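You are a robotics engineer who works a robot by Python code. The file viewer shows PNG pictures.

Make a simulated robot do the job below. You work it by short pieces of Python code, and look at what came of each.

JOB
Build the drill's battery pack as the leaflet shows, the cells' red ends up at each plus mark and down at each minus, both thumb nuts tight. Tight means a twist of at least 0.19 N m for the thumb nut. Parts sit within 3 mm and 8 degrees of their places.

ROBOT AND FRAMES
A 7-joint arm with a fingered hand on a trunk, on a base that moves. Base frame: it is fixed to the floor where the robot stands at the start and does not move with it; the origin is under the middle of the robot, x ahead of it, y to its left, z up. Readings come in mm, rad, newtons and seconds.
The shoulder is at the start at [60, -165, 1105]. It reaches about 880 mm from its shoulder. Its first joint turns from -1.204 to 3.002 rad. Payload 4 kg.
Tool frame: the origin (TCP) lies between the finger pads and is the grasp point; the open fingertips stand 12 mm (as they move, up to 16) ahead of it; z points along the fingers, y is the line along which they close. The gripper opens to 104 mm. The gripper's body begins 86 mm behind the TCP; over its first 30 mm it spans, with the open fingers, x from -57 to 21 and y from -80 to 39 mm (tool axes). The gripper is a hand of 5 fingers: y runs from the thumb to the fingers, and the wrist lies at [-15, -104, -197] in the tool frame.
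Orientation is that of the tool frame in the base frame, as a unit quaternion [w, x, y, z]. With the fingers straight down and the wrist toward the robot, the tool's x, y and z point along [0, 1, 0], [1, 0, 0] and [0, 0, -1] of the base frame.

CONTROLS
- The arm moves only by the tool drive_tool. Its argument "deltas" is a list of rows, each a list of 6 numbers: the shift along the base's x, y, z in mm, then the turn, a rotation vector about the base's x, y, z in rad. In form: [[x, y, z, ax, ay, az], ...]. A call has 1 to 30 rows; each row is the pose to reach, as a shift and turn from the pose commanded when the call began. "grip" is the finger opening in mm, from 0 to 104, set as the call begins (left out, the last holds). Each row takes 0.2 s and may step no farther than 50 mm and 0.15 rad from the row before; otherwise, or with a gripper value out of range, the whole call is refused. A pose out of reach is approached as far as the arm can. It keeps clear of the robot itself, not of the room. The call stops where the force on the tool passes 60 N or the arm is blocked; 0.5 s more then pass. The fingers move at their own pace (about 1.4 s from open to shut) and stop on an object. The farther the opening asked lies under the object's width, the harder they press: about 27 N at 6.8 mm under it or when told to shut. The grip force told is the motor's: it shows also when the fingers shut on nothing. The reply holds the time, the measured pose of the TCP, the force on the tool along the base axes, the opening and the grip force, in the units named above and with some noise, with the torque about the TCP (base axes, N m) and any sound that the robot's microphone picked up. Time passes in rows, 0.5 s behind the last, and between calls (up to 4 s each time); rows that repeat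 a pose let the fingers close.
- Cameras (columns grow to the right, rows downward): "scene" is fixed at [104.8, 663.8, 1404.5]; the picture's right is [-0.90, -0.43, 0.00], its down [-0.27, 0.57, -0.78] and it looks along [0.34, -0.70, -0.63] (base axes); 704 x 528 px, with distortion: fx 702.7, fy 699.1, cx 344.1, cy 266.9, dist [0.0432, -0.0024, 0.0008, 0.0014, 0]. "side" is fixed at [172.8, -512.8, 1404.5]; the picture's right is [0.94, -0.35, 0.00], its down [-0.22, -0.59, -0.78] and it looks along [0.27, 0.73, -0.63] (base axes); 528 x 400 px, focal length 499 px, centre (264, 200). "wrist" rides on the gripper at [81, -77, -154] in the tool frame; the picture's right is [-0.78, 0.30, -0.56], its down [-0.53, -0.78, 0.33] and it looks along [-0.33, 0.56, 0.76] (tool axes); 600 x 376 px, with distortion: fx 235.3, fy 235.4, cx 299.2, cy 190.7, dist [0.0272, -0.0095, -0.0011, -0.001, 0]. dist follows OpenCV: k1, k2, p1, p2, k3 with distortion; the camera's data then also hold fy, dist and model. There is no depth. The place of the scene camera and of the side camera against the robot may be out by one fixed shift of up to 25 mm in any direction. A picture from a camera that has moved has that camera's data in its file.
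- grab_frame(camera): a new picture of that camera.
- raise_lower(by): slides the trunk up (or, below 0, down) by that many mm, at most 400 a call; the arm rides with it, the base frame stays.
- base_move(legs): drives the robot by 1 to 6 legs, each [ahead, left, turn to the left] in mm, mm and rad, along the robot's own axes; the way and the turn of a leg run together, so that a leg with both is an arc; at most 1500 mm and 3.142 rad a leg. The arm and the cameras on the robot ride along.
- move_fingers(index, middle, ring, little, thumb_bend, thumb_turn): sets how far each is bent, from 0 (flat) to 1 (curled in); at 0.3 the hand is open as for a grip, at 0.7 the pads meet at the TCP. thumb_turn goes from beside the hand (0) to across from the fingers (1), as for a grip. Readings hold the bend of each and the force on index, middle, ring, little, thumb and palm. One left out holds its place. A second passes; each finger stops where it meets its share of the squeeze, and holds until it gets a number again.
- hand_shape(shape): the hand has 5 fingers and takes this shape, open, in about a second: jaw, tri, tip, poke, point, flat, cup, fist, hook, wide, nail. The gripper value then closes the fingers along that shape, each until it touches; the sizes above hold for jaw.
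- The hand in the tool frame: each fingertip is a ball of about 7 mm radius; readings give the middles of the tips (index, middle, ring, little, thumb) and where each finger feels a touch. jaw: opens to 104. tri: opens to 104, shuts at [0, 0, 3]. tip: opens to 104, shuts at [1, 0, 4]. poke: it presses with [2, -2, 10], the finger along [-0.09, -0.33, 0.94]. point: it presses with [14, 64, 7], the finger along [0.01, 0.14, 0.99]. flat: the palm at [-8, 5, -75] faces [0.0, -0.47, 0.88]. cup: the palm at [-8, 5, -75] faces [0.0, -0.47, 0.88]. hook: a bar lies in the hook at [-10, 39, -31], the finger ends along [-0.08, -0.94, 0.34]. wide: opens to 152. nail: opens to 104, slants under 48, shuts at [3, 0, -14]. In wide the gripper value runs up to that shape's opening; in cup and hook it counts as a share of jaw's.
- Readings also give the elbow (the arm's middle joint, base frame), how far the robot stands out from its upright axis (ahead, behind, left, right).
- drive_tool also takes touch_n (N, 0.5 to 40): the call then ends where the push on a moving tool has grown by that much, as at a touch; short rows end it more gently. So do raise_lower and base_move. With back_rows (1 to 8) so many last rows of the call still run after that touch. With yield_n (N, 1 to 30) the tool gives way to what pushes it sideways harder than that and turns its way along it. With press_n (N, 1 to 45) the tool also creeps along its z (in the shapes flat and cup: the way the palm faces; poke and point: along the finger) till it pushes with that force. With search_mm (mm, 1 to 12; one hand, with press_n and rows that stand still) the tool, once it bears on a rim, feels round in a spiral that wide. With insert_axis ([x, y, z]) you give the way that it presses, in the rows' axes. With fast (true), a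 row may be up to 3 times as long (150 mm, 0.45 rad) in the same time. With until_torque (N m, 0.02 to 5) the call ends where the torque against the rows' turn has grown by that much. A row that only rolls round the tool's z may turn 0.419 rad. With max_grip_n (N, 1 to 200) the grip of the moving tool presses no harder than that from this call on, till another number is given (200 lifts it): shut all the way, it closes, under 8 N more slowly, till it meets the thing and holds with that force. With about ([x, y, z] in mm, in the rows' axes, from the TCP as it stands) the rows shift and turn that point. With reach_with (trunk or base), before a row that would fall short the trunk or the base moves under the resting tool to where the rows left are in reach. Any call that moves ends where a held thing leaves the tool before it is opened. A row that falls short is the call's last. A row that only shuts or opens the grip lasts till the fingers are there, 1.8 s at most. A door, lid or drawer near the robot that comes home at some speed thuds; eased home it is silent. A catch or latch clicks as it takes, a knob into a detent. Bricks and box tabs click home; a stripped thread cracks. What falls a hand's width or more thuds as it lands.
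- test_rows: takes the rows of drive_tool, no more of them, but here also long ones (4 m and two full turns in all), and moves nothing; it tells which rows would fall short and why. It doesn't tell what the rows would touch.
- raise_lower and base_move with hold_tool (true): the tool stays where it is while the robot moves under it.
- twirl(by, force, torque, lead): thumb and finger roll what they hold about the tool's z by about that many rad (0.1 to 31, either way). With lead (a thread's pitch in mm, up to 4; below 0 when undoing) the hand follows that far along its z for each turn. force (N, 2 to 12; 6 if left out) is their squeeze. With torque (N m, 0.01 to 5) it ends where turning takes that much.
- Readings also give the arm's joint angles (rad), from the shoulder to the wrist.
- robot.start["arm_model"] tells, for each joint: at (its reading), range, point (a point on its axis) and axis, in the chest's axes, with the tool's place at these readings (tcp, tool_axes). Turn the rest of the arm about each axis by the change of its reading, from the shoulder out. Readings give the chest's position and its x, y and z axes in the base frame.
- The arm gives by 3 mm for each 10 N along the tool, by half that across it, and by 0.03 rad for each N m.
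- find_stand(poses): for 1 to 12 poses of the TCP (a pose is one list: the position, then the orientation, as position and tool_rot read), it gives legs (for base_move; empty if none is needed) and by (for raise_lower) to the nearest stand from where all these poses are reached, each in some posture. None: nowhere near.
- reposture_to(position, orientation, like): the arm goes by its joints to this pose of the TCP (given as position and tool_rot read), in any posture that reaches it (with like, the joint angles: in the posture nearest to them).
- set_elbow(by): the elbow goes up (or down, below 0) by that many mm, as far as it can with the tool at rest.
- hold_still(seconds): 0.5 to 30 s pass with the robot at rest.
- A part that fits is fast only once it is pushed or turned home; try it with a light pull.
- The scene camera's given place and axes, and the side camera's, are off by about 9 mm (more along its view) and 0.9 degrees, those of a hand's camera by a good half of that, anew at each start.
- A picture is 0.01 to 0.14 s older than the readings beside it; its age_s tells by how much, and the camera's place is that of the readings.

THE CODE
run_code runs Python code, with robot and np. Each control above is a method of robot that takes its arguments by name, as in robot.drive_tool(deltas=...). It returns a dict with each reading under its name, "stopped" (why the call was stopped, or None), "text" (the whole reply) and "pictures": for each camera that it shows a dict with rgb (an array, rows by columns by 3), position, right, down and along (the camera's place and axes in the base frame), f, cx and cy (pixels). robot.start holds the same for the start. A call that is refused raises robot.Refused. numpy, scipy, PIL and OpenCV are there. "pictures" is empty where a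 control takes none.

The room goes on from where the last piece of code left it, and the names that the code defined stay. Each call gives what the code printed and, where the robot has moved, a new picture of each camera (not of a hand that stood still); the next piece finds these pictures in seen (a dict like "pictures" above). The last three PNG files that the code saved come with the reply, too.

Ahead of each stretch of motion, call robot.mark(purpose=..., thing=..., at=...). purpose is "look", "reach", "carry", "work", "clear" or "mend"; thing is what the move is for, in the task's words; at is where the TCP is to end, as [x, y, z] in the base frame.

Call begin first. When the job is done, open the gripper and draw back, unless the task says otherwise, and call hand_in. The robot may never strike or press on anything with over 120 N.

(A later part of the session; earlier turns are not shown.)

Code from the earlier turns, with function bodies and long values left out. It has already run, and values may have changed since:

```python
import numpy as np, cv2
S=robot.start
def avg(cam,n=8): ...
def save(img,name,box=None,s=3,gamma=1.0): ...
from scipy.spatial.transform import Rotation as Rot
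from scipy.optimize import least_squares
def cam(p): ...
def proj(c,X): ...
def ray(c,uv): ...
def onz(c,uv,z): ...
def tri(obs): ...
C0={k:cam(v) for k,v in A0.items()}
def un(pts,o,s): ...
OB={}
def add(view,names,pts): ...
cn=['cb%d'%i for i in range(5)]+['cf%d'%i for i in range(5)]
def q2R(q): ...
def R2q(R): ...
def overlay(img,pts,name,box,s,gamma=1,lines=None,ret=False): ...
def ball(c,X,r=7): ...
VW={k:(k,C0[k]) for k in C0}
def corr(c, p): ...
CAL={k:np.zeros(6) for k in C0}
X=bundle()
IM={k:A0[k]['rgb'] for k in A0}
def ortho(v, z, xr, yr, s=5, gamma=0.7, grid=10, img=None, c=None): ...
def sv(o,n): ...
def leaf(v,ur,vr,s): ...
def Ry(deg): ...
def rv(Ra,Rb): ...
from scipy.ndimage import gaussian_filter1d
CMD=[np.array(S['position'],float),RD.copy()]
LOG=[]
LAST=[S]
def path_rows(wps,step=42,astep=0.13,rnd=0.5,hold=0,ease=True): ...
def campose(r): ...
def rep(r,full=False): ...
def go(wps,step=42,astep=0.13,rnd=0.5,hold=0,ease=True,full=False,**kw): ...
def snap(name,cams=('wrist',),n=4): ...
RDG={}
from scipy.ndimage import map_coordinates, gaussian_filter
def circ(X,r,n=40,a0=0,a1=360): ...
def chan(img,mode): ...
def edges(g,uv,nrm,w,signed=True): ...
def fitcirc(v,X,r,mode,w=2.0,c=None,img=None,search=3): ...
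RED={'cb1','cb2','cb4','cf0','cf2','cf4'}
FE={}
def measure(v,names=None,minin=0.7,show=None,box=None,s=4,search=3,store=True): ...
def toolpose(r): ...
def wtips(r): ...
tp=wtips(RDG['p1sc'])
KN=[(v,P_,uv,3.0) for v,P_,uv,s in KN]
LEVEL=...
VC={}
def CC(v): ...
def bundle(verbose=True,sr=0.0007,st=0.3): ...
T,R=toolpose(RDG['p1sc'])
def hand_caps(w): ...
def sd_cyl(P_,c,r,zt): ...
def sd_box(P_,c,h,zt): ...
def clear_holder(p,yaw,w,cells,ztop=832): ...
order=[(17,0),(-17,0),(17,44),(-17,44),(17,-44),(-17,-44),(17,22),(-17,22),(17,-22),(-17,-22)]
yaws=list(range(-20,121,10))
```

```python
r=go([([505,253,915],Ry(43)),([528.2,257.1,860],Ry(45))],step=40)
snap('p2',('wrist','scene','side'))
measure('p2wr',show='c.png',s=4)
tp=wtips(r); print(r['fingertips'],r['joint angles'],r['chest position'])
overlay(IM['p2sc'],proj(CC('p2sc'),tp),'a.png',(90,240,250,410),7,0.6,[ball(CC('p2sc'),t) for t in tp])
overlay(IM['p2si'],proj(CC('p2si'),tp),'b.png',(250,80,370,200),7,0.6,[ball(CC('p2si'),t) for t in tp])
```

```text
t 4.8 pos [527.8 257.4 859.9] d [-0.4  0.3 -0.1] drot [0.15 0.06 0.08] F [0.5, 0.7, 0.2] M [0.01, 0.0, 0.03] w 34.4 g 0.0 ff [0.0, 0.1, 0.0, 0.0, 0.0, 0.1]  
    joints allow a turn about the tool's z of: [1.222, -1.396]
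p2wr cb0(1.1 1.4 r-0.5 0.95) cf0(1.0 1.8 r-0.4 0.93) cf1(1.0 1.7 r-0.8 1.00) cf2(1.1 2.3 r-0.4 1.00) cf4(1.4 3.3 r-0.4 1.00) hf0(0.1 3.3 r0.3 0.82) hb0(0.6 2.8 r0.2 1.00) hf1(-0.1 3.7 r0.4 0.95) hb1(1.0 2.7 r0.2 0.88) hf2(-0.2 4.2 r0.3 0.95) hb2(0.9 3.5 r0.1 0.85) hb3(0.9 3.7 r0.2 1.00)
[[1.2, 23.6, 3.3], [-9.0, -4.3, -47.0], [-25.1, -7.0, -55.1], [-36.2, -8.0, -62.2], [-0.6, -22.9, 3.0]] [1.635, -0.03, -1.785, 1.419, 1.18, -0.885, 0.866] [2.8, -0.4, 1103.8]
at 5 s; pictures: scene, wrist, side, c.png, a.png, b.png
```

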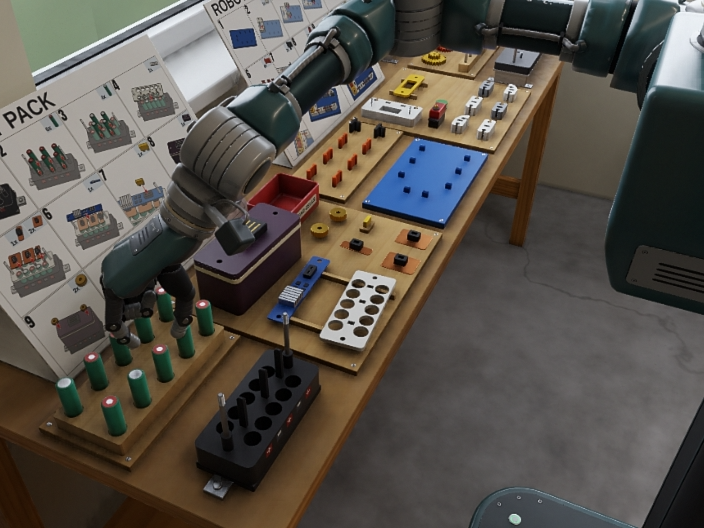

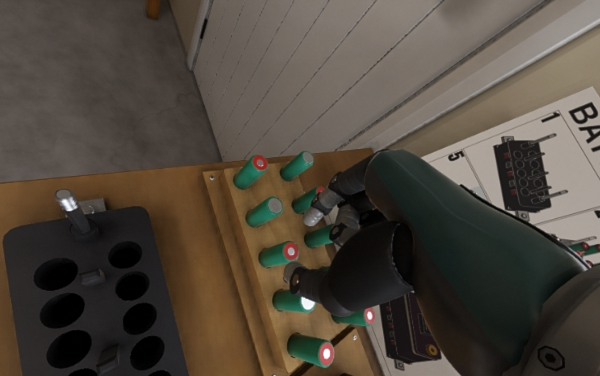

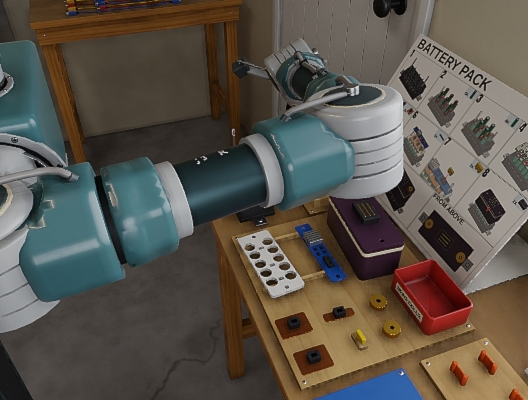

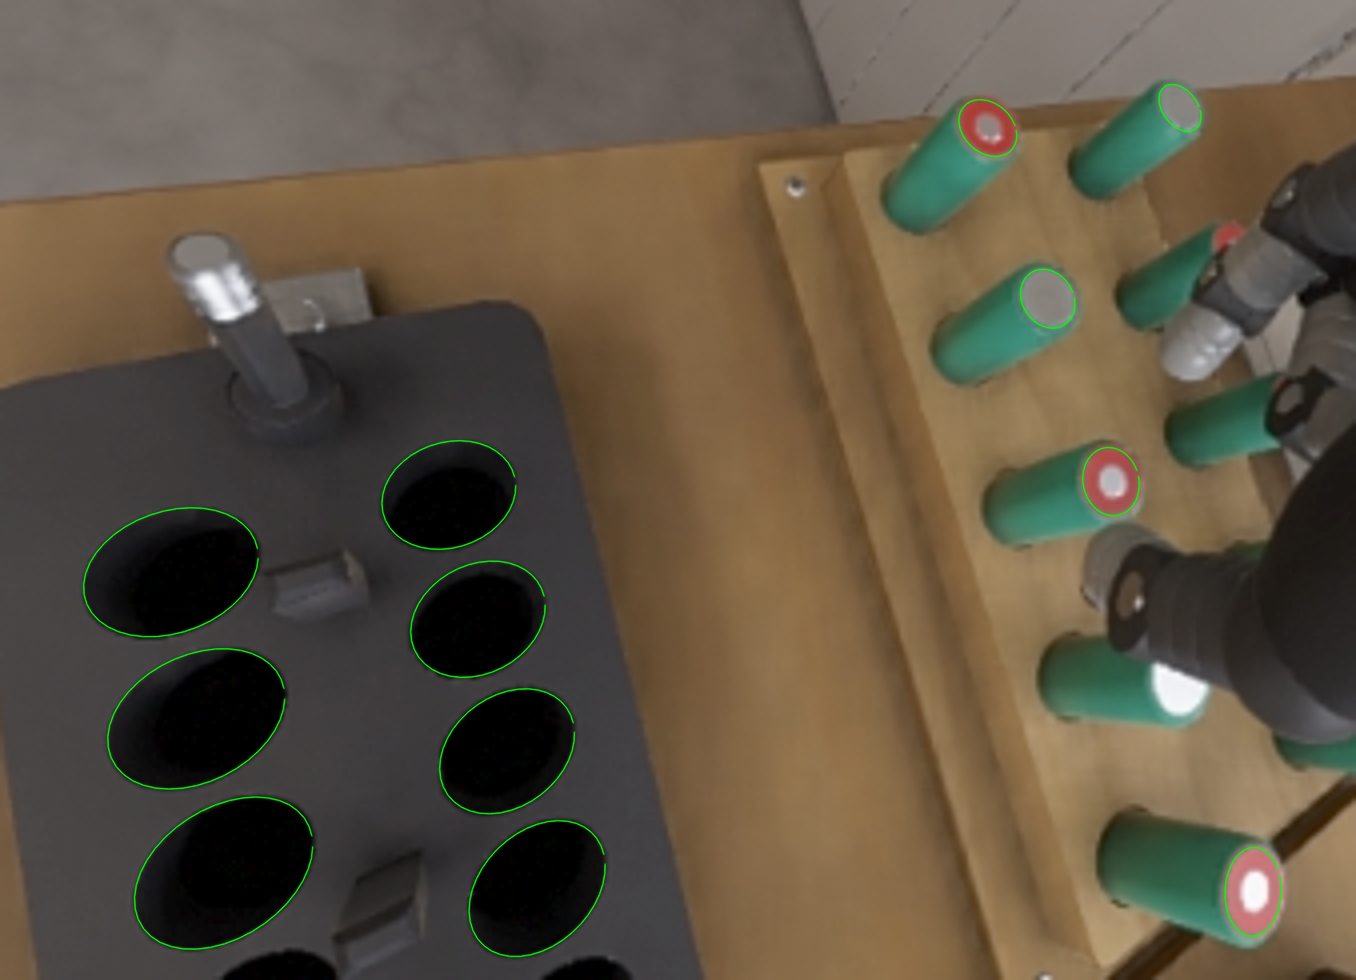

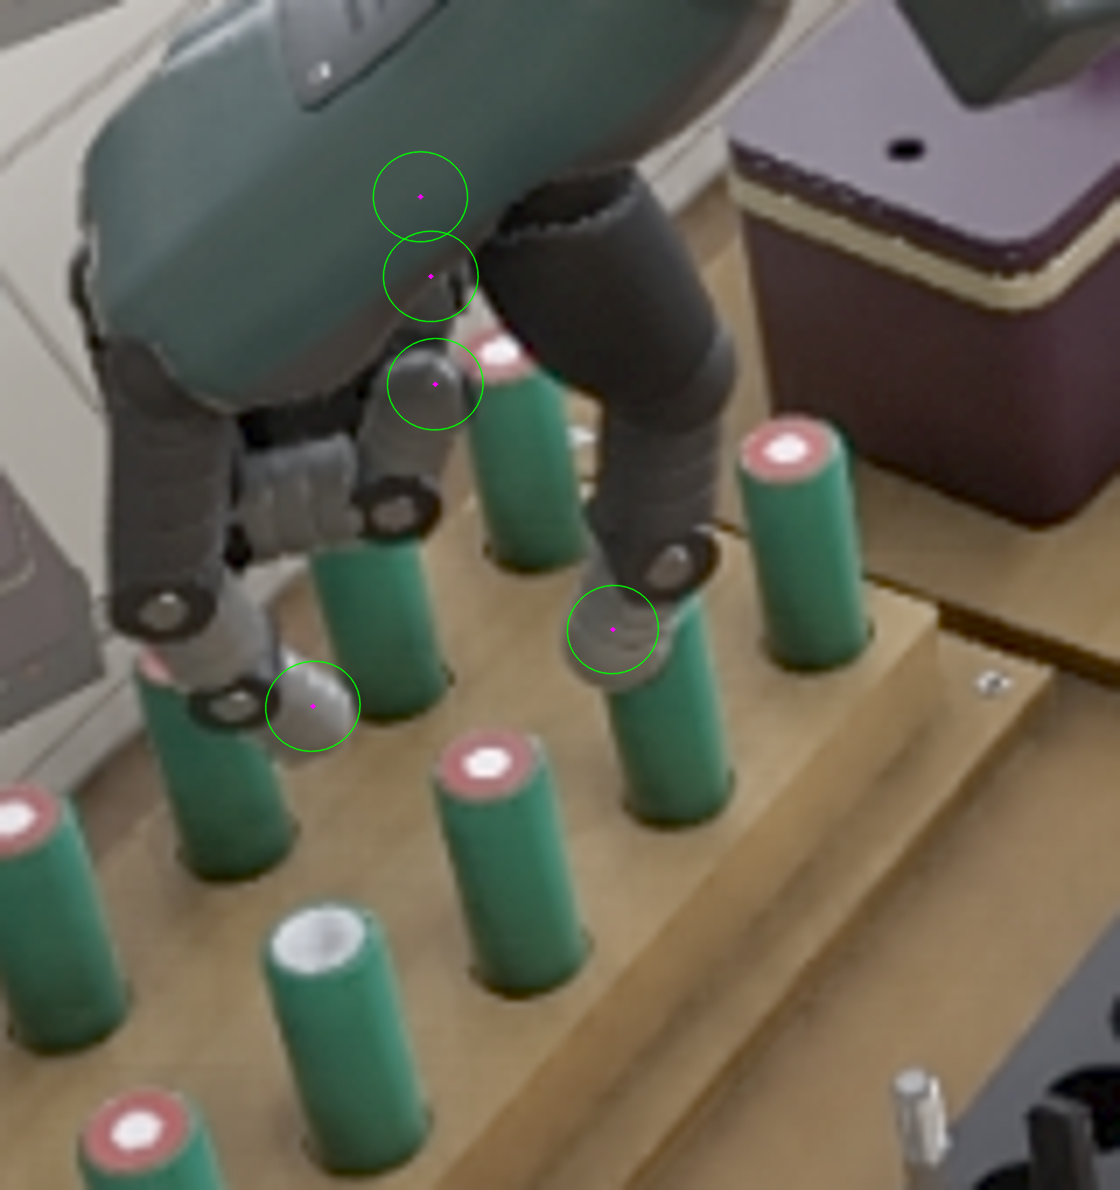

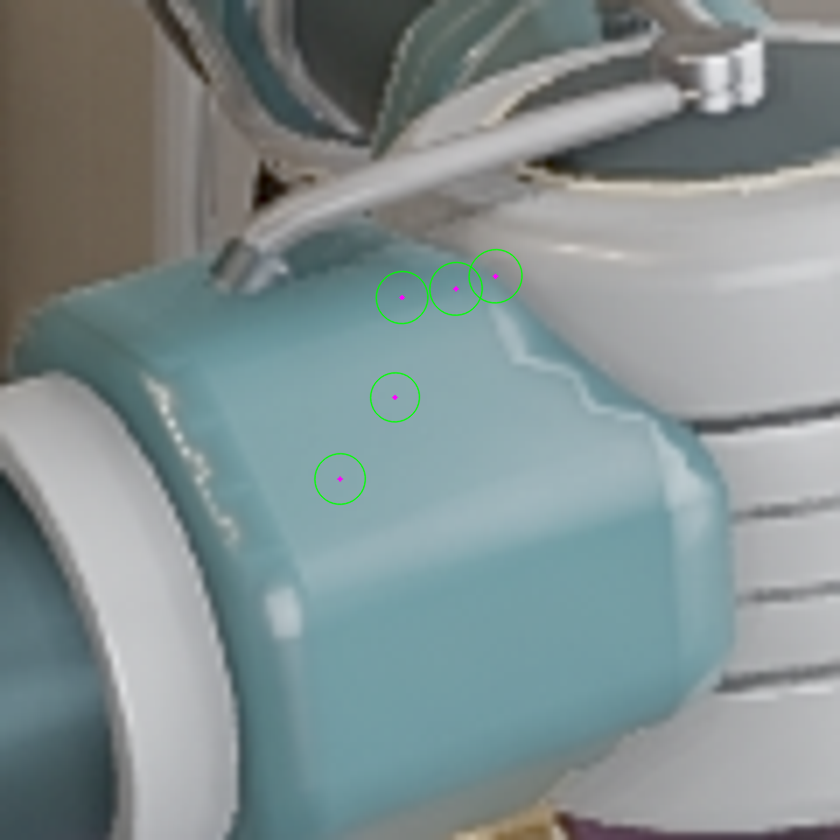

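```python
RDG['wrist']=S
def camtool(v):
    T,R=toolpose(RDG[v]); c=VW[v][1]; return (c['t']-T)@R, c['R']@R
for v in('wrist','p1wr','p2wr'):
    t_,R_=camtool(v); print(v,t_,np.degrees(rv(camtool('wrist')[1].T,R_.T)), RDG[v]['position'],VW[v][1]['t'])
print(np.round(camtool('wrist')[1],4).tolist())
add('p2sc',['k_ipip','k_idip','k_mdip','k_tip'],un([(162,609),(234,703),(395,511),(677,569)],(90,240),7))
add('p2wr',['k_ipip','k_idip','k_mdip','k_tip'],un([(447,301),(335,415),(455,600),(214,897)],(260,130),6))
bundle()
for n in cn+['hf0','hf2','hf4','hb0','hb2','sL','sR','scrA']: print(n,X[n])
for pre,v in(('j','p1sc'),('k','p2sc')):
    T,R=toolpose(RDG[v])
    for n in X:
        if n[0]==pre: print(n,(X[n]-T)@R)
```

```text
wrist [  80.8  -78.9 -154.1] [0. 0. 0.] [262.3, 171.3, 1106.0] [ 183.4  252.1 1260.1]
p1wr [  83.82  -77.63 -153.36] [ 0.01  0.03 -0.1 ] [401.1, 234.3, 965.8] [ 290.1  258.7 1119.6]
p2wr [  82.18  -77.72 -154.57] [-0.02 -0.11  0.09] [527.8, 257.4, 859.9] [ 414.9  260.  1014.6]
[[-0.7759, 0.2973, -0.5564], [-0.5356, -0.7764, 0.3321], [-0.3333, 0.5556, 0.7617]]
cost 35.607442908468485
scene [ 0.21  0.68 -0.08] [-6.51  7.17 -3.08] sd [1.93 1.79 1.5 ]
side [-0.17 -0.4   0.  ] [-5.24  4.59 13.18] sd [3.73 3.08 2.79]
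wrist [0.4  0.04 0.24] [-4.76 -4.92  3.22] sd [1.18 1.56 1.81]
scene rms 0.11 [] 
side rms 0.16 [] 
wrist rms 0.14 [] (array([ 0.01, -0.04,  0.02]), array([-0.13, -0.17,  0.  ]))
p1wr rms 0.08 [] (array([-0.03,  0.04, -0.03]), array([ 0.38,  0.43, -0.11]))
p1sc rms 0.1 [] 
p2wr rms 0.08 [] (array([ 0.02, -0.  ,  0.01]), array([-0.22, -0.22,  0.12]))
p2sc rms 0.27 [] 
wrist [-0.73  1.03]; wrist [ 3.07 -3.2 ]; scene [-2.12  2.19]; scene [-0.63  0.1 ]; sd hf2 [1.22 1.16 2.31]
cb0 [586.82 338.75 835.96]
cb1 [586.95 297.26 836.13]
cb2 [586.75 255.25 836.19]
cb3 [586.9  213.59 836.07]
cb4 [587.35 171.74 836.12]
cf0 [527.05 338.93 836.13]
cf1 [527.14 297.01 836.11]
cf2 [527.11 255.29 836.14]
cf3 [527.52 213.45 836.12]
cf4 [527.17 171.65 836.17]
hf0 [385.91 295.08 802.51]
hf2 [385.85 251.23 802.61]
hf4 [386.02 207.39 802.51]
hb0 [419.72 295.17 802.46]
hb2 [419.76 251.24 802.46]
sL [403.28 313.95 881.67]
sR [403.38 187.05 881.76]
scrA [347.04 127.55 770.74]
j_ipip [ 15.63  37.71 -35.25]
j_idip [ 12.03  32.23 -10.36]
j_mdip [  2.37   3.16 -32.86]
j_tip [ 12.66 -34.51 -18.63]
k_ipip [ 14.11  38.14 -36.24]
k_idip [ 11.01  31.98 -12.18]
k_mdip [  1.16   3.32 -34.27]
k_tip [ 12.28 -34.74 -20.78]
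at 5 s; pictures: none, as the robot has not moved
```

```python
for p,Rc,r in LOG:
    if 'wrist' in r['pictures']:
        c=cam(r['pictures']['wrist']); T,R=toolpose(r); print(r['position'],c['t'],(c['t']-T)@R,'vs cmd',(c['t']-p)@Rc, r['pictures']['wrist']['age_s'])
print(seen['wrist']['position'])
for i in range(3): print(robot.grab_frame(camera='wrist')['pictures']['wrist']['position'])
# forward kinematics
AM=S['arm_model']
def fk(r):
    M=np.eye(4)
    for a0,a,p,ax in zip(AM['at'],r['joint angles'],AM['point'],AM['axis']):
        ax=np.array(ax)/np.linalg.norm(ax); Rr=Rot.from_rotvec(ax*(a-a0)).as_matrix(); N=np.eye(4); N[:3,:3]=Rr; N[:3,3]=np.array(p)-Rr@p; M=M@N
    t=M[:3,:3]@AM['tcp']+M[:3,3]; return np.array(r['chest position'])+t@np.array(r['chest axes'])
for p,Rc,r in LOG: print(fk(r),r['position'],p)
```

```text
[ 414.9  260.  1014.6]
[ 414.9  260.  1014.6]
[ 414.9  260.  1014.6]
[ 414.9  260.  1014.6]
[ 259.97  170.3  1106.08] [262.0, 171.4, 1105.9] [ 262.3  171.3 1106. ]
[399.46 234.54 965.95] [401.1, 234.3, 965.8] [400. 235. 965.]
[525.9  257.79 860.72] [527.8, 257.4, 859.9] [528.2 257.1 860. ]
at 5 s; pictures: none, as the robot has not moved
```

```python
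robot.mark(purpose='reach',thing='first cell with the red end up',at=[527.5,255.2,831])
r=go([([527.8,255.1,852],None),([527.8,255.1,831],None)],step=14)
r=robot.drive_tool(deltas=[[0]*6],grip=0,max_grip_n=10); rep(r,True)
snap('p3',('wrist','scene'))
tp=wtips(r)
overlay(IM['p3sc'],proj(CC('p3sc'),tp),'a.png',(100,290,230,420),8,0.6,[ball(CC('p3sc'),t) for t in tp])
overlay(IM['p3wr'],proj(CC('p3wr'),tp),'b.png',(240,180,380,310),8,0.6,[ball(CC('p3wr'),t) for t in tp])
```

```text
t 6.2 pos [526.8 255.  831.4] d [-1.  -0.1  0.4] drot [ 0.21 -0.09  0.08] F [-0.4, -0.5, -0.1] M [-0.02, 0.03, -0.02] w 34.4 g 0.1 ff [0.0, 0.1, 0.0, 0.0, 0.1, 0.0]  
    joints allow a turn about the tool's z of: [1.222, -1.396]
t 7.7 pos [527.  254.5 831.3] d [-0.8 -0.6  0.3] drot [ 0.21 -0.09  0.08] F [0.6, -0.6, 0.0] M [-0.01, 0.0, 0.01] w 16.3 g 9.1 ff [4.7, 0.1, 0.1, 0.0, 5.2, 0.1]  
    time: 7.7
    position: [527.0, 254.5, 831.3]
    tool_rot: [0.0, 0.382, 0.924, 0.002]
    wrist_force: [0.6, -0.6, 0.0]
    mean force: [0.11, -0.03, 0.27]
    moment: [-0.01, 0.0, 0.01]
    width: 16.3
    grip_force: 9.1
    shape: tip
    bend: [0.65, 0.94, 0.96, 0.97, 0.64, 1.0]
    finger forces: [4.7, 0.1, 0.1, 0.0, 5.2, 0.1]
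    fingertips: [[0.3, 13.9, 4.2], [-8.9, -3.9, -49.3], [-25.3, -7.3, -56.4], [-35.9, -8.4, -62.5], [0.5, -14.1, 2.7]]
    touch: [[-1.9, 8.5, 3.3], -, -, -, [-1.0, -7.6, 3.5]]
    joint angles: [1.6, -0.028, -1.803, 1.421, 1.134, -0.867, 0.887]
    elbow: [398.2, -136.6, 1098.8]
    joints allow a turn about the tool's z of: [1.222, -1.571]
    trunk travel left (down, up): [-589.0, 321.0]
    robot x, y, heading: [-1.7, 1.8, 0.002]
    stands out: [587.0, 240.0, 297.0, 240.0]
    chest position: [3.4, -0.2, 1094.0]
    chest axes: [[1.0, 0.0, -0.0031], [0.0, 1.0, 0.0003], [0.0031, -0.0003, 1.0]]
at 8 s; pictures: scene, wrist, side, a.png, b.png
```

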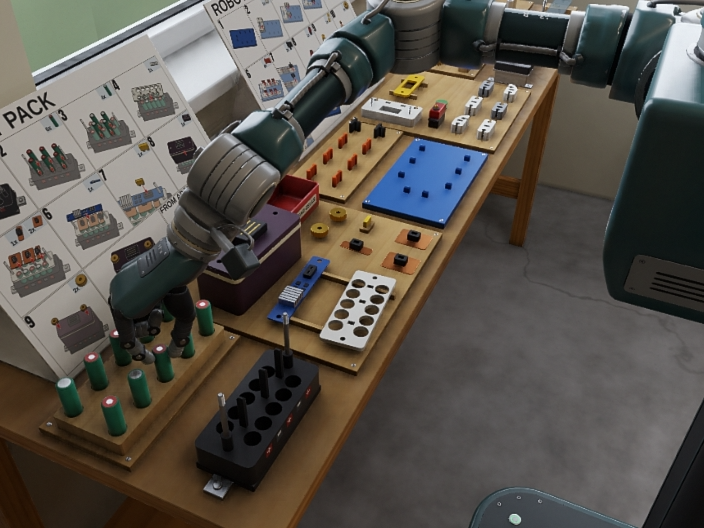

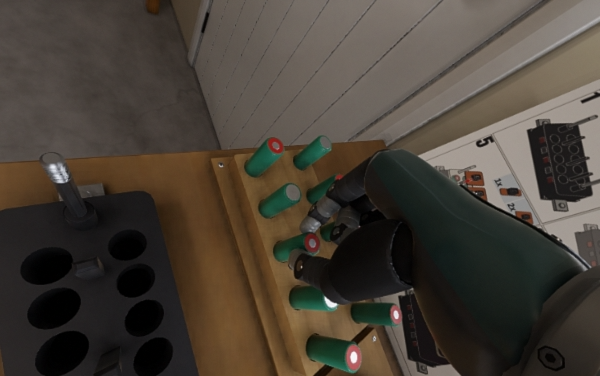

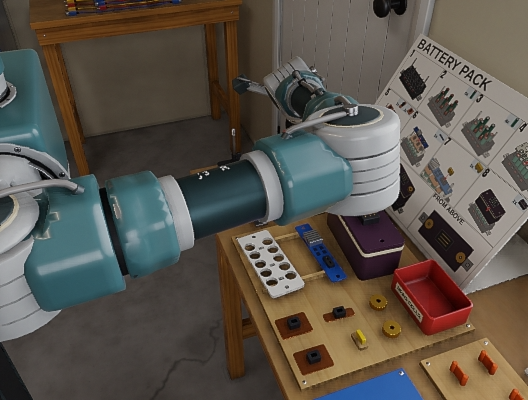

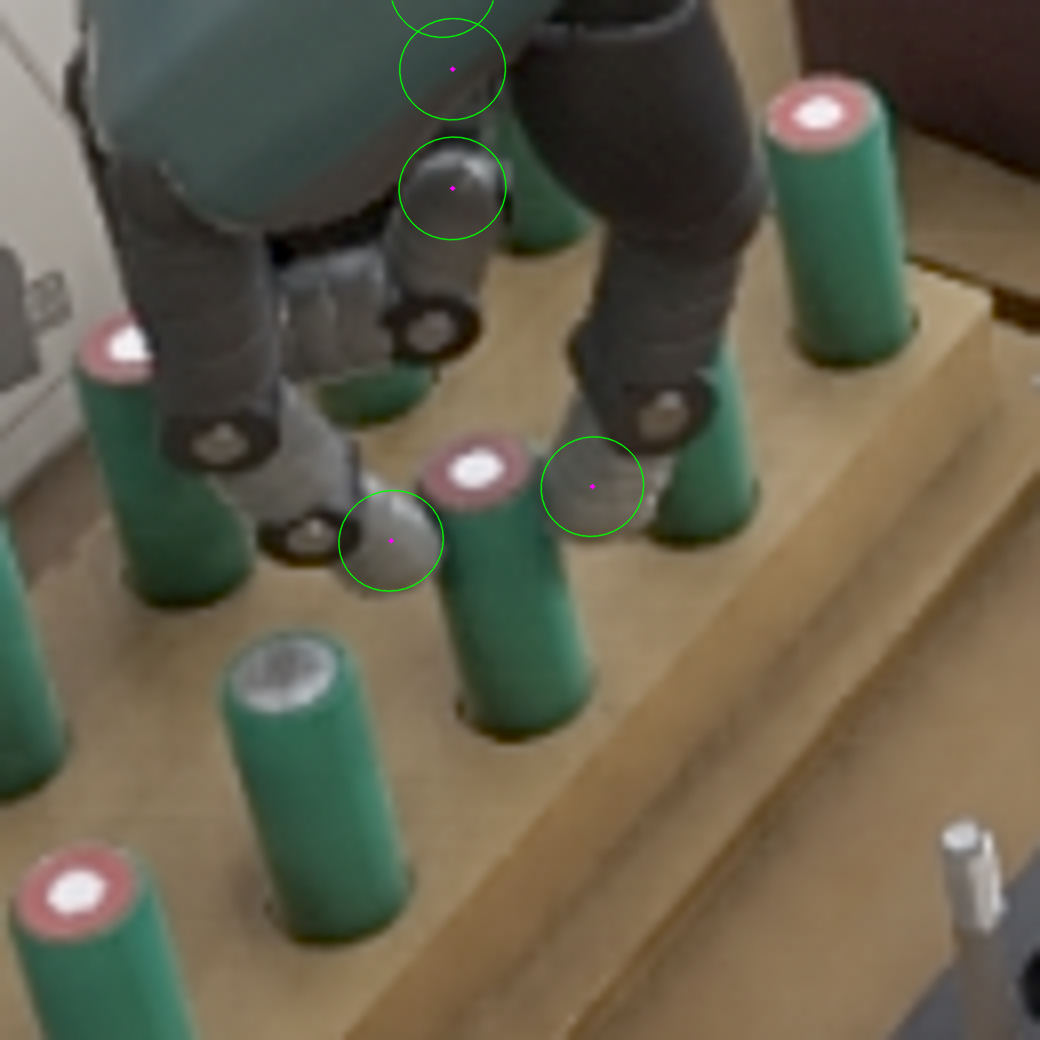

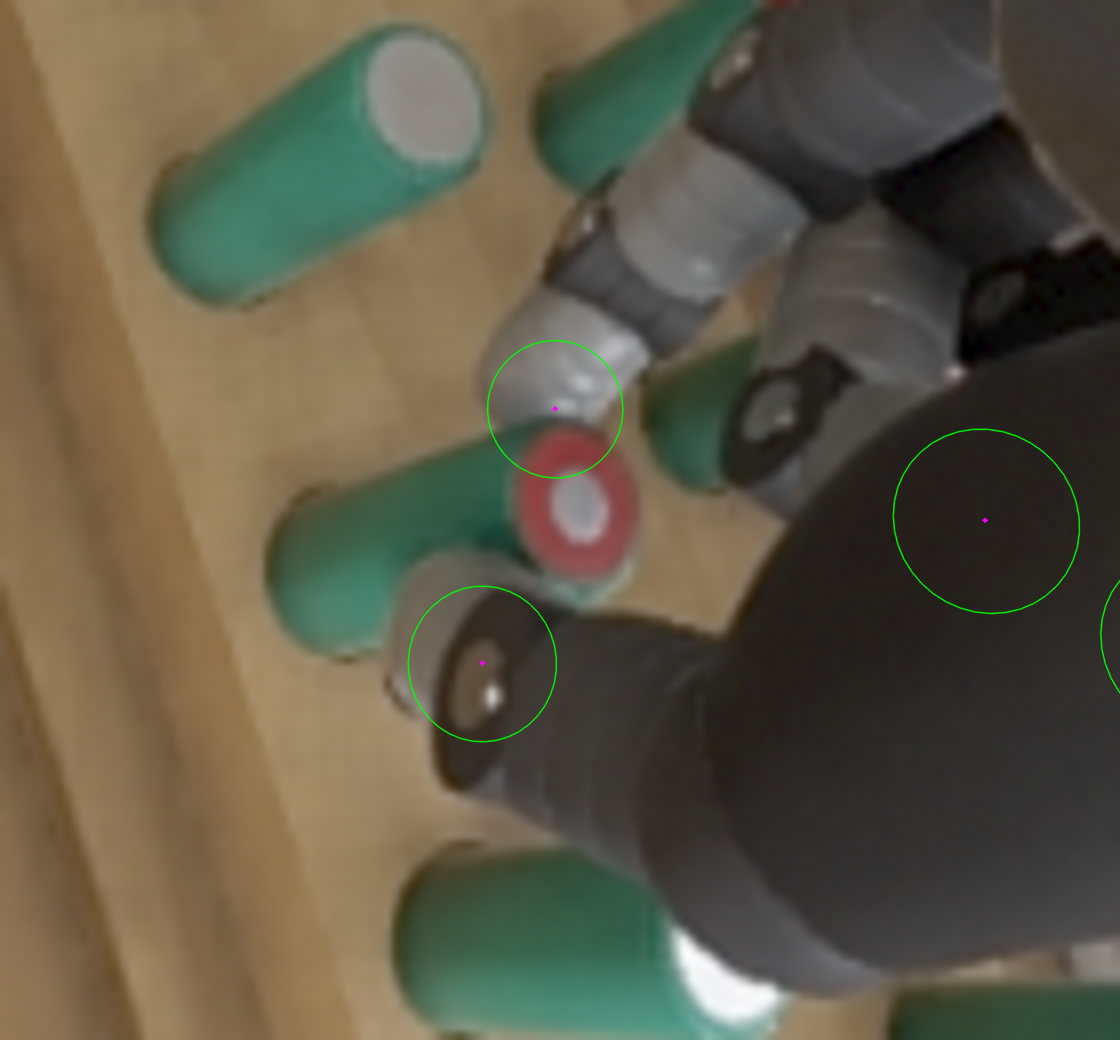

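```python
def edges_rgb(img,uv,nr,w):
    s=np.arange(-w-0.5,w+0.51,0.125); P_=uv[:,None,:]+s[None,:,None]*nr[:,None,:]
    x0,y0=np.maximum(P_.reshape(-1,2).min(0).astype(int)-6,0); x1,y1=P_.reshape(-1,2).max(0).astype(int)+7
    sub=img[y0:y1,x0:x1].astype(float)
    d=np.sqrt(sum((gaussian_filter1d(map_coordinates(sub[...,k],[P_[...,1]-y0,P_[...,0]-x0],order=3,mode='nearest'),3.5,axis=1,order=1,mode='nearest')*8)**2 for k in range(3)))
    d=d[:,4:-4]; s=s[4:-4]; i=d.argmax(1); ok=(i>0)&(i<len(s)-1); i=np.clip(i,1,len(s)-2); k=np.arange(len(uv))
    a,b,c=d[k,i-1],d[k,i],d[k,i+1]; off=s[i]+0.125*0.5*(a-c)/(a-2*b+c-1e-9)
    return off,np.where(ok,b,0)
def arcpts(v,c0,r,a0,a1,w=1.5):
    t=np.radians(np.linspace(a0,a1,16)); nr=np.c_[np.cos(t),np.sin(t)]; uv=np.array(c0)+r*nr
    off,st=edges_rgb(IM[v],uv,nr,w); return (uv+off[:,None]*nr)[st>4]
SIL=[]
spec=[('p1sc',0,un([(328,1036)],(190,140),7)[0],7.0,-20,130),('p1sc',4,un([(668,985)],(190,140),7)[0],8.0,90,210),
      ('p2sc',0,un([(306,716)],(90,240),7)[0],6.5,-50,120),('p2sc',4,un([(618,638)],(90,240),7)[0],7.5,20,200),
      ('p2wr',0,un([(305,528)],(260,130),6)[0],7.8,40,215),('p2wr',4,un([(208,858)],(260,130),6)[0],11,170,300),
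      ('wrist',0,un([(385,257)],(240,130),5)[0],7.0,80,220),('wrist',4,un([(190,983)],(240,130),5)[0],11.5,150,260)]
tiles=[]
for v,i,c0,r_,a0,a1 in spec:
    p=arcpts(v,c0,r_,a0,a1); SIL.append((v,i,p))
    tiles.append(overlay(IM[v],p,None,(int(c0[0])-18,int(c0[1])-18,int(c0[0])+18,int(c0[1])+18),9,0.6,ret=True))
sv(np.vstack([np.hstack(tiles[:4]),np.hstack(tiles[4:])]),'a.png')
measure('p3wr',names=[n for n in FE if n!='cf2'],search=4)
```

```text
p3wr cb0(-0.3 -0.5 r-0.8 0.88) cf0(0.1 -0.2 r-0.5 1.00) cf1(0.1 -0.6 r-1.0 0.93) cf4(0.1 -1.3 r-0.6 1.00) hf0(1.4 -0.6 r0.1 0.97) hb0(0.9 -0.5 r0.0 0.97) hf1(1.6 -0.9 r0.1 0.97) hb1(0.9 -0.6 r0.1 0.80) hf2(1.8 -1.2 r0.0 0.88) hb2(1.1 -0.8 r0.0 0.90) hb3(1.2 -1.2 r0.0 0.82)
at 8 s; pictures: a.png
```

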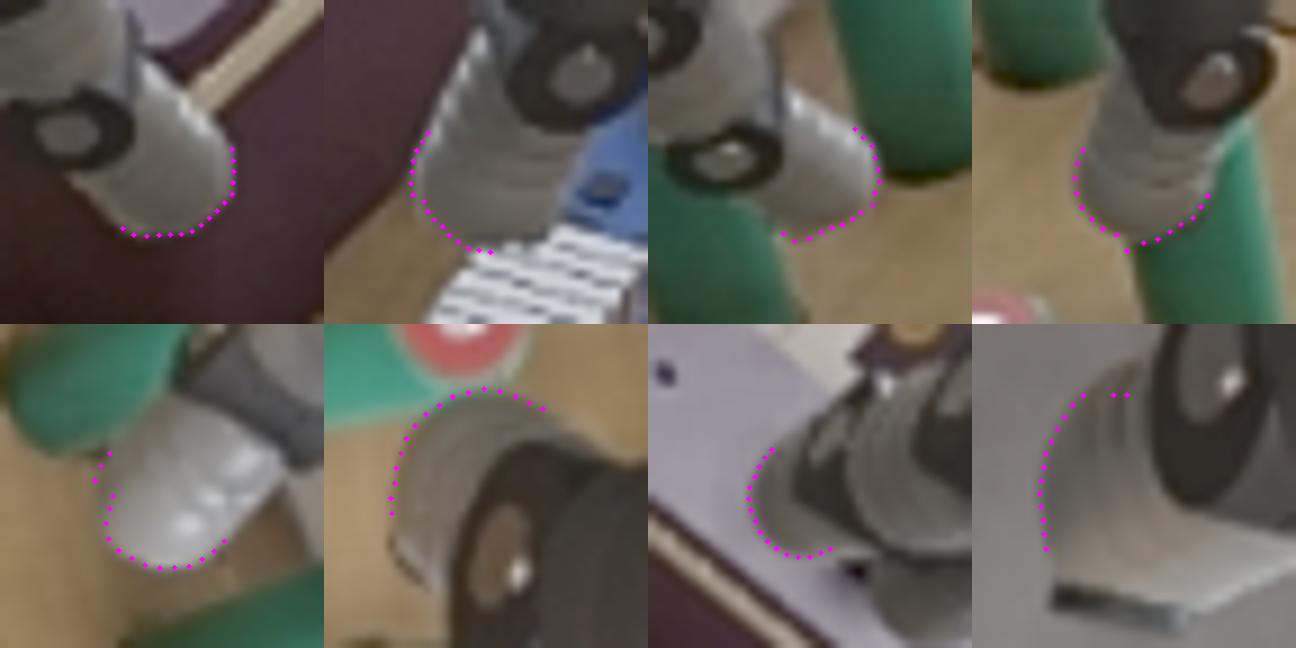

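```python
RCN=camtool('wrist')[1]; TCN=np.array([81,-77,-154.])
STOP={}  # stop name -> dict(T,R prior)
VS={'wrist':'p0','scene':'p0','side':'p0'}
def regstop(name,r,wv_):
    T,R=toolpose(r); c=VW[wv_][1]; R2=c['R'].T@RCN; T2=c['t']-R2@TCN
    Rm=Rot.from_rotvec(rv(R,R2)/2).as_matrix()@R
    STOP[name]=dict(T0=(T+T2)/2,R0=Rm,p=np.zeros(6),r=r,T2=T2)
def spose(name,p=None):
    s=STOP[name]; p=s['p'] if p is None else p
    return s['T0']+p[3:],Rot.from_rotvec(p[:3]).as_matrix()@s['R0']
def wcam(T,R,cal=None):
    c=dict(C0['wrist']); c['R']=RCN@R.T; c['t']=T+R@TCN; return corr(c,CAL['wrist'] if cal is None else cal)
def stopof(v): return VS.get(v,v[:-2])
def CC(v):
    k=VW[v][0]
    return wcam(*spose(stopof(v))) if k=='wrist' else corr(C0[k],CAL[k])
regstop('p0',S,'wrist')
for s_ in('p1','p2','p3'): regstop(s_,RDG[s_+'wr'],s_+'wr')
HF={}
for j in('ipip','idip','mdip','tip'):
    HF[j]={**OB.pop('j_'+j),**OB.pop('k_'+j)}; X.pop('k_'+j); HF[j]['X']=(X.pop('j_'+j)-spose('p1')[0])@spose('p1')[1]
TOUCH=[('p3','cf2',np.array([-3.0,0.3]),np.array([1.5,0.7]))]
RB=np.array([7.,8.])
def bundle(verbose=True,sr=0.002,st=0.6,silw=1.0):
    global RB
    names=[n for n in OB if len(OB[n])>=2]; ix={n:i for i,n in enumerate(names)}; hn_=list(HF)
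    X0=np.array([X[n] if n in X else tri([(CC(v),uv) for v,uv in OB[n].items()]) for n in names])
    ks=['scene','side','wrist']; sn=list(STOP)
    used=list(VW); o=23+6*len(sn); oh=o+3*len(hn_)
    idx={v:[i for i,n in enumerate(names) if v in OB[n]] for v in used}
    U={v:np.array([OB[names[i]][v] for i in idx[v]]) for v in used}
    sg={v:np.array([0.15 if names[i][0] in 'hw' else (0.25 if names[i][0]=='c' else 0.4) for i in idx[v]])[:,None] for v in used}
    LV=[[ix[n] for n in L if n in ix] for L in LEVEL]
    def res(x,det=False):
        cal={k:x[6*i:6*i+6] for i,k in enumerate(ks)}; sh=x[18:21]; rb=x[21:23]; sp=x[23:o].reshape(-1,6); H=x[o:oh].reshape(-1,3); X=x[oh:].reshape(-1,3)
        PS={n:spose(n,p) for n,p in zip(sn,sp)}; fc={k:corr(C0[k],cal[k]) for k in ks[:2]}
        cs={v:(wcam(*PS[stopof(v)],cal['wrist']) if VW[v][0]=='wrist' else fc[VW[v][0]]) for v in used if VW[v][0]!='wrist' or stopof(v) in PS}
        r=[];D={}
        for v in cs:
            if idx[v]:
                e=proj(cs[v],X[idx[v]])-U[v]; r.append((e/sg[v]).ravel()); D[v]=([names[i] for i in idx[v]],e)
        E={}
        for n,h in zip(hn_,H):
            for v,uv in HF[n].items():
                if v!='X': T,R=PS[stopof(v)]; e=proj(cs[v],T+R@h)[0]-uv; r.append(e/0.35); E[n+v]=e
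        for v,i,p in SIL:
            T,R=PS[stopof(v)]; B=T+R@STOP[stopof(v)]['r']['fingertips'][i]; c=cs[v]
            Y=c['R']@(B-c['t']); d=np.c_[SILN[(v,i)],np.ones(len(p))]; d/=np.linalg.norm(d,axis=1)[:,None]
            e=np.linalg.norm(np.cross(d,Y),axis=1)-rb[i//4]; r.append(e/2.0*silw); E['sil%s%d'%(v,i)]=np.array([e.mean(),e.std()])
        for s_,n,xy,sd_ in TOUCH:
            T,R=PS[s_]; e=((X[ix[n]]-T)@R); r.append((e[:2]-xy)/sd_); E['touch'+s_]=e
        for k in ('scene','side'):
            r.append(cal[k][:3]/0.012); r.append((C0[k]['R'].T@cal[k][3:]-sh)/7)
        r.append(sh/14); r.append(cal['wrist'][:3]/0.008); r.append(cal['wrist'][3:]/5); r.append((rb-[7,8])/0.5)
        r.append(sp[:,:3].ravel()/sr); r.append(sp[:,3:].ravel()/st)
        for L in LV:
            if len(L)>1: r.append((X[L,2]-X[L,2].mean())/0.25)
        if det: return D,E
        return np.concatenate(r)
    SILN={}
    for v,i,p in SIL:
        c=CC(v); d=ray(c,p)@c['R'].T; SILN[(v,i)]=d[:,:2]/d[:,2:]
    x0=np.r_[np.concatenate([CAL[k] for k in ks]),0,0,0,RB,np.concatenate([STOP[n]['p'] for n in sn]),np.concatenate([HF[n]['X'] for n in hn_]),X0.ravel()]
    s=least_squares(res,x0,loss='soft_l1',f_scale=2,x_scale='jac',max_nfev=20)
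    for i,k in enumerate(ks): CAL[k]=s.x[6*i:6*i+6]
    RB=s.x[21:23]
    for n,p in zip(sn,s.x[23:o].reshape(-1,6)): STOP[n]['p']=p
    for n,p in zip(hn_,s.x[o:oh].reshape(-1,3)): HF[n]['X']=p
    X.update(dict(zip(names,s.x[oh:].reshape(-1,3))))
    D,E=res(s.x,True); sd=np.sqrt(np.diag(np.linalg.inv(s.jac.T@s.jac)))
    if verbose:
        print('cost',s.cost,RB)
        for i,k in enumerate(ks): print(k,np.degrees(CAL[k][:3]),CAL[k][3:],'sd',sd[6*i+3:6*i+6])
        for v,(nm,e) in D.items(): print(v,'rms',np.sqrt((e**2).mean()).round(2),[(n,ee.round(1)) for n,ee in zip(nm,e) if np.abs(ee).max()>0.8],end='; ')
        print()
        for n in sn: print(n,'rot',np.degrees(rv(q2R(STOP[n]['r']['tool_rot']),spose(n)[1])),'true-read',spose(n)[0]-STOP[n]['r']['position'],'true-cam',spose(n)[0]-STOP[n]['T2'])
        print({k:e.round(1).tolist() for k,e in E.items() if k[:3] in('sil','tou') or np.abs(e).max()>0.6})
        print('sd hf2',sd[oh+3*ix['hf2']:oh+3*ix['hf2']+3])
bundle()
for n in cn+['hf0','hf2','hf4','hb0','hb2','sL','sR','scrA']: print(n,X[n])
```

```text
cost 40.83270425966912 [6.65 7.79]
scene [ 0.2   0.57 -0.09] [-6.08  7.1  -1.7 ] sd [2.02 1.54 1.63]
side [-0.15 -0.4  -0.1 ] [-2.76  6.89 12.42] sd [3.34 2.51 2.46]
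wrist [0.49 0.08 0.2 ] [-4.71 -3.71  4.82] sd [0.53 0.68 0.78]
scene rms 0.11 []; side rms 0.16 []; wrist rms 0.14 []; p1wr rms 0.08 []; p2wr rms 0.06 []; p3wr rms 0.04 []; 
p0 rot [0.07 0.02 0.  ] true-read [-0.69 -0.12  0.01] true-cam [ 1.21  0.08 -0.09]
p1 rot [-0.05 -0.01  0.12] true-read [-1.37  1.05 -0.49] true-cam [ 0.78 -1.15  0.2 ]
p2 rot [ 0.01 -0.13 -0.03] true-read [-0.29 -0.1   0.49] true-cam [ 0.81 -0.08 -0.26]
p3 rot [-0.02  0.07 -0.11] true-read [-0.82  1.14  0.02] true-cam [ 0.37 -0.84  0.13]
{'tipp2sc': [-0.9, -0.1], 'silp1sc0': [0.4, 0.3], 'silp1sc4': [-0.2, 0.4], 'silp2sc0': [0.2, 0.5], 'silp2sc4': [0.2, 0.7], 'silp2wr0': [-0.1, 0.7], 'silp2wr4': [0.2, 0.4], 'silwrist0': [-0.9, 0.4], 'silwrist4': [-0.4, 0.4], 'touchp3': [-3.2, 1.1, -3.0]}
sd hf2 [0.58 0.61 0.94]
cb0 [589.   338.   834.16]
cb1 [589.23 296.37 834.29]
cb2 [589.07 254.27 834.34]
cb3 [589.28 212.54 834.23]
cb4 [589.77 170.62 834.28]
cf0 [529.13 338.01 834.26]
cf1 [529.25 296.05 834.25]
cf2 [529.23 254.2  834.3 ]
cf3 [529.77 212.31 834.26]
cf4 [529.41 170.47 834.31]
hf0 [387.79 293.86 800.4 ]
hf2 [387.85 249.92 800.46]
hf4 [388.04 206.01 800.4 ]
hb0 [421.68 294.   800.37]
hb2 [421.78 249.96 800.37]
sL [405.09 312.77 879.76]
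sR [405.35 185.65 879.85]
scrA [349.11 126.01 768.54]
at 8 s; pictures: none, as the robot has not moved
```

```python
robot.mark(purpose='mend',thing='centre the pinch on the first cell',at=[529.5,254,831])
tgt=CMD[0]+[3.2,-1.7,0]
r=robot.drive_tool(deltas=[[0]*6,[0]*6,[1.6,-0.85,0,0,0,0],[3.2,-1.7,0,0,0,0]],grip=25); CMD[0]=tgt; rep(r)
r=robot.drive_tool(deltas=[[0]*6],grip=0,max_grip_n=14); rep(r)
def shot(name,cams=('wrist','scene'),n=3):
    snap(name,cams,n); regstop(name,LAST[0],name+'wr')
def locate(name,names,minin=0.75,verbose=True):
    # pose of the tool from known static features in the hand camera's picture
    v=name+'wr'
    for it,(se) in enumerate((4,1)):
        F={n:fitcirc(v,X[n],*FE[n],search=se) for n in names}
        F={n:f for n,f in F.items() if f and f['inl']>=minin and abs(f['dr'])<1.2}
        if len(F)<2: print('too few features'); return
        P_=np.array([X[n] for n in F]); U=np.array([f['uv'] for f in F.values()])
        s=least_squares(lambda p:np.r_[(proj(wcam(*spose(name,p)),P_)-U).ravel()/0.15,p[:3]/0.002,p[3:]/0.8],STOP[name]['p'],loss='soft_l1',f_scale=2,x_scale='jac')
        STOP[name]['p']=s.x
    T,R=spose(name)
    for n,f in F.items(): OB.setdefault(n,{})[v]=f['uv']
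    if verbose: print(name,'n',len(F),'rms',(np.sqrt((s.fun[:-6]**2).mean())*.15).round(2),'true',T,'true-cmd',T-CMD[0],np.degrees(rv(CMD[1],R)),'true-read',T-STOP[name]['r']['position'])
    return T,R
HOLES=['hf%d'%i for i in range(5)]+['hb%d'%i for i in range(5)]
for n in cn: FE[n]=(7.2,FE[n][1]) if n in RED else (6.9,'R')
RACK=[n for n in cn if n!='cf2']
shot('p4'); T,R=locate('p4',HOLES+RACK)
f=fitcirc('p4wr',X['cf2'],*FE['cf2']); print(f['uv'],f['sh'],f['inl'],(X['cf2']-T)@R)
f=fitcirc('p4sc',X['cf2'],*FE['cf2']); print(f['uv'],f['sh'],f['inl'])
save(IM['p4wr'],'a.png',(240,180,380,310),7,0.6)
```

```text
t 9.8 pos [528.  253.4 831.5] d [-3.   0.   0.5] drot [ 0.21 -0.09  0.08] F [0.0, -0.3, 0.5] M [-0.01, -0.01, 0.0] w 25.2 g 0.0 ff [0.0, 0.1, 0.1, 0.0, 0.0, 0.0]  
    joints allow a turn about the tool's z of: [1.222, -1.396]
t 11.1 pos [528.2 253.2 831.5] d [-2.8 -0.2  0.5] drot [ 0.21 -0.09  0.08] F [0.2, -0.5, -0.2] M [0.01, 0.0, 0.0] w 12.2 g 14.1 ff [12.8, 0.0, 0.0, 0.0, 12.7, 0.0]  
    mean force: [-0.05, -0.14, 0.0]
    touch: [[1.4, 8.2, 3.7], -, -, -, [0.4, -10.3, 3.3]]
    joints allow a turn about the tool's z of: [1.222, -1.396]
p4 n 12 rms 0.07 true [528.97 253.99 831.6 ] true-cmd [-2.03  0.59  0.6 ] [ 0.18 -0.05 -0.02] true-read [0.77 0.79 0.1 ]
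[307.02 241.25] [-0.39 -0.24] 1.0 [-0.04  0.33 -2.7 ]
[159.45 348.8 ] [0.12 0.13] 0.775
at 11 s; pictures: scene, wrist, side, a.png
```

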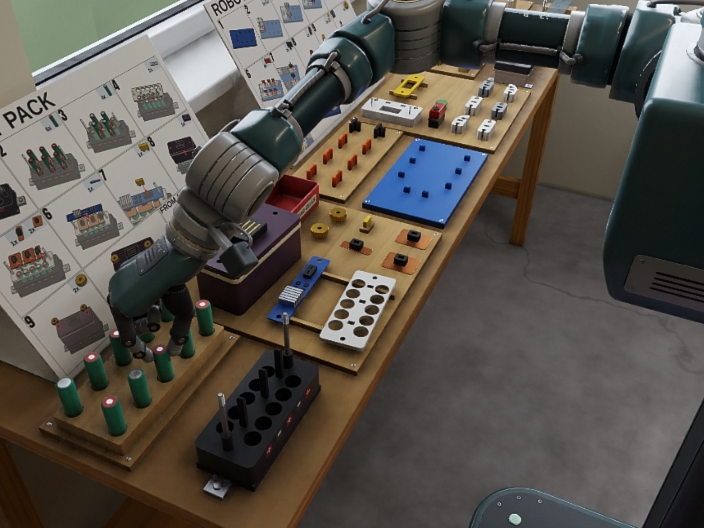

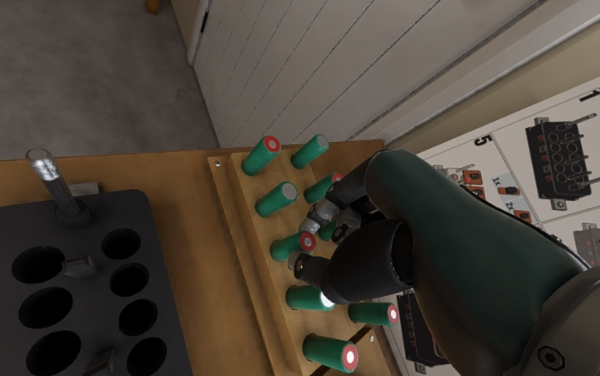

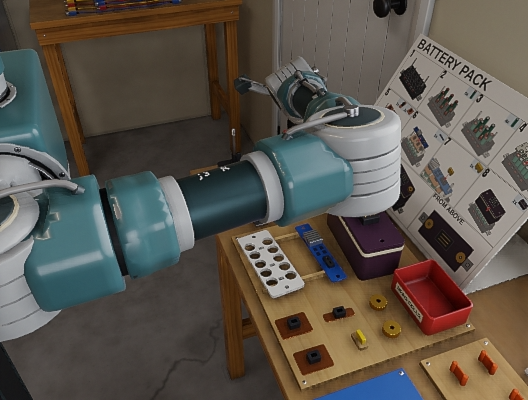

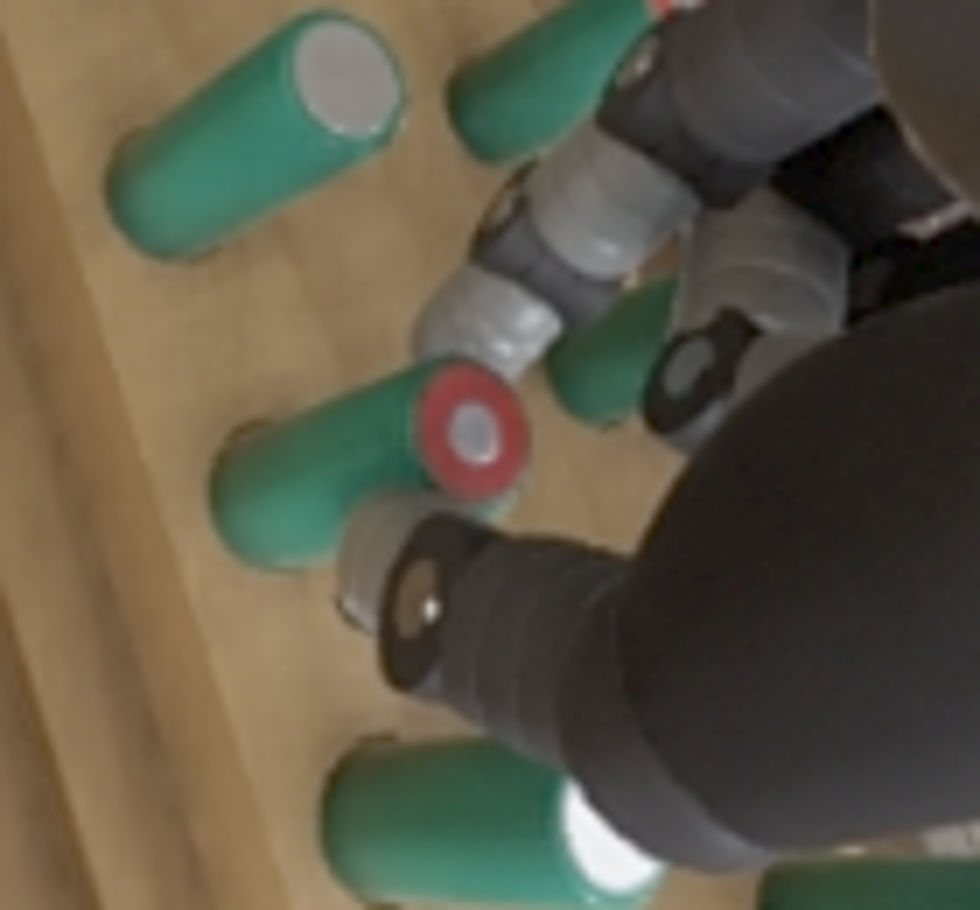

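```python
robot.mark(purpose='carry',thing='first cell, red end up, to the middle plus hole of the back row',at=[421.8,250,828])
p=CMD[0].copy()
r=go([(p+[0,0,42],Ry(45),16),(p+[-15,0,62],Ry(48),25),([432,250,890],Ry(78),35),([422.6,249.7,868],Ry(80),14)])
shot('p5'); T,R=locate('p5',HOLES+RACK)
tp=wtips(r)
save(IM['p5wr'],'a.png',(180,170,380,330),6,0.6)
save(IM['p5sc'],'b.png',(180,280,340,460),6,0.6)
```

```text
t 13.8 pos [421.8 250.3 869.5] d [-0.8  0.6  1.5] drot [-0.08  0.35 -0.21] F [0.4, 0.0, -0.3] M [-0.02, 0.02, -0.03] w 12.2 g 13.7 ff [12.8, 0.1, 0.1, 0.1, 12.7, 0.0]  
    touch: [[1.3, 7.3, 3.9], -, -, -, [0.1, -9.0, 2.3]]
    joints allow a turn about the tool's z of: [2.094, -1.745]
p5 n 10 rms 0.12 true [421.62 249.36 869.17] true-cmd [-0.98 -0.34  1.17] [-0.06  0.4  -0.15] true-read [-0.18 -0.94 -0.33]
at 14 s; pictures: scene, wrist, side, a.png, b.png
```

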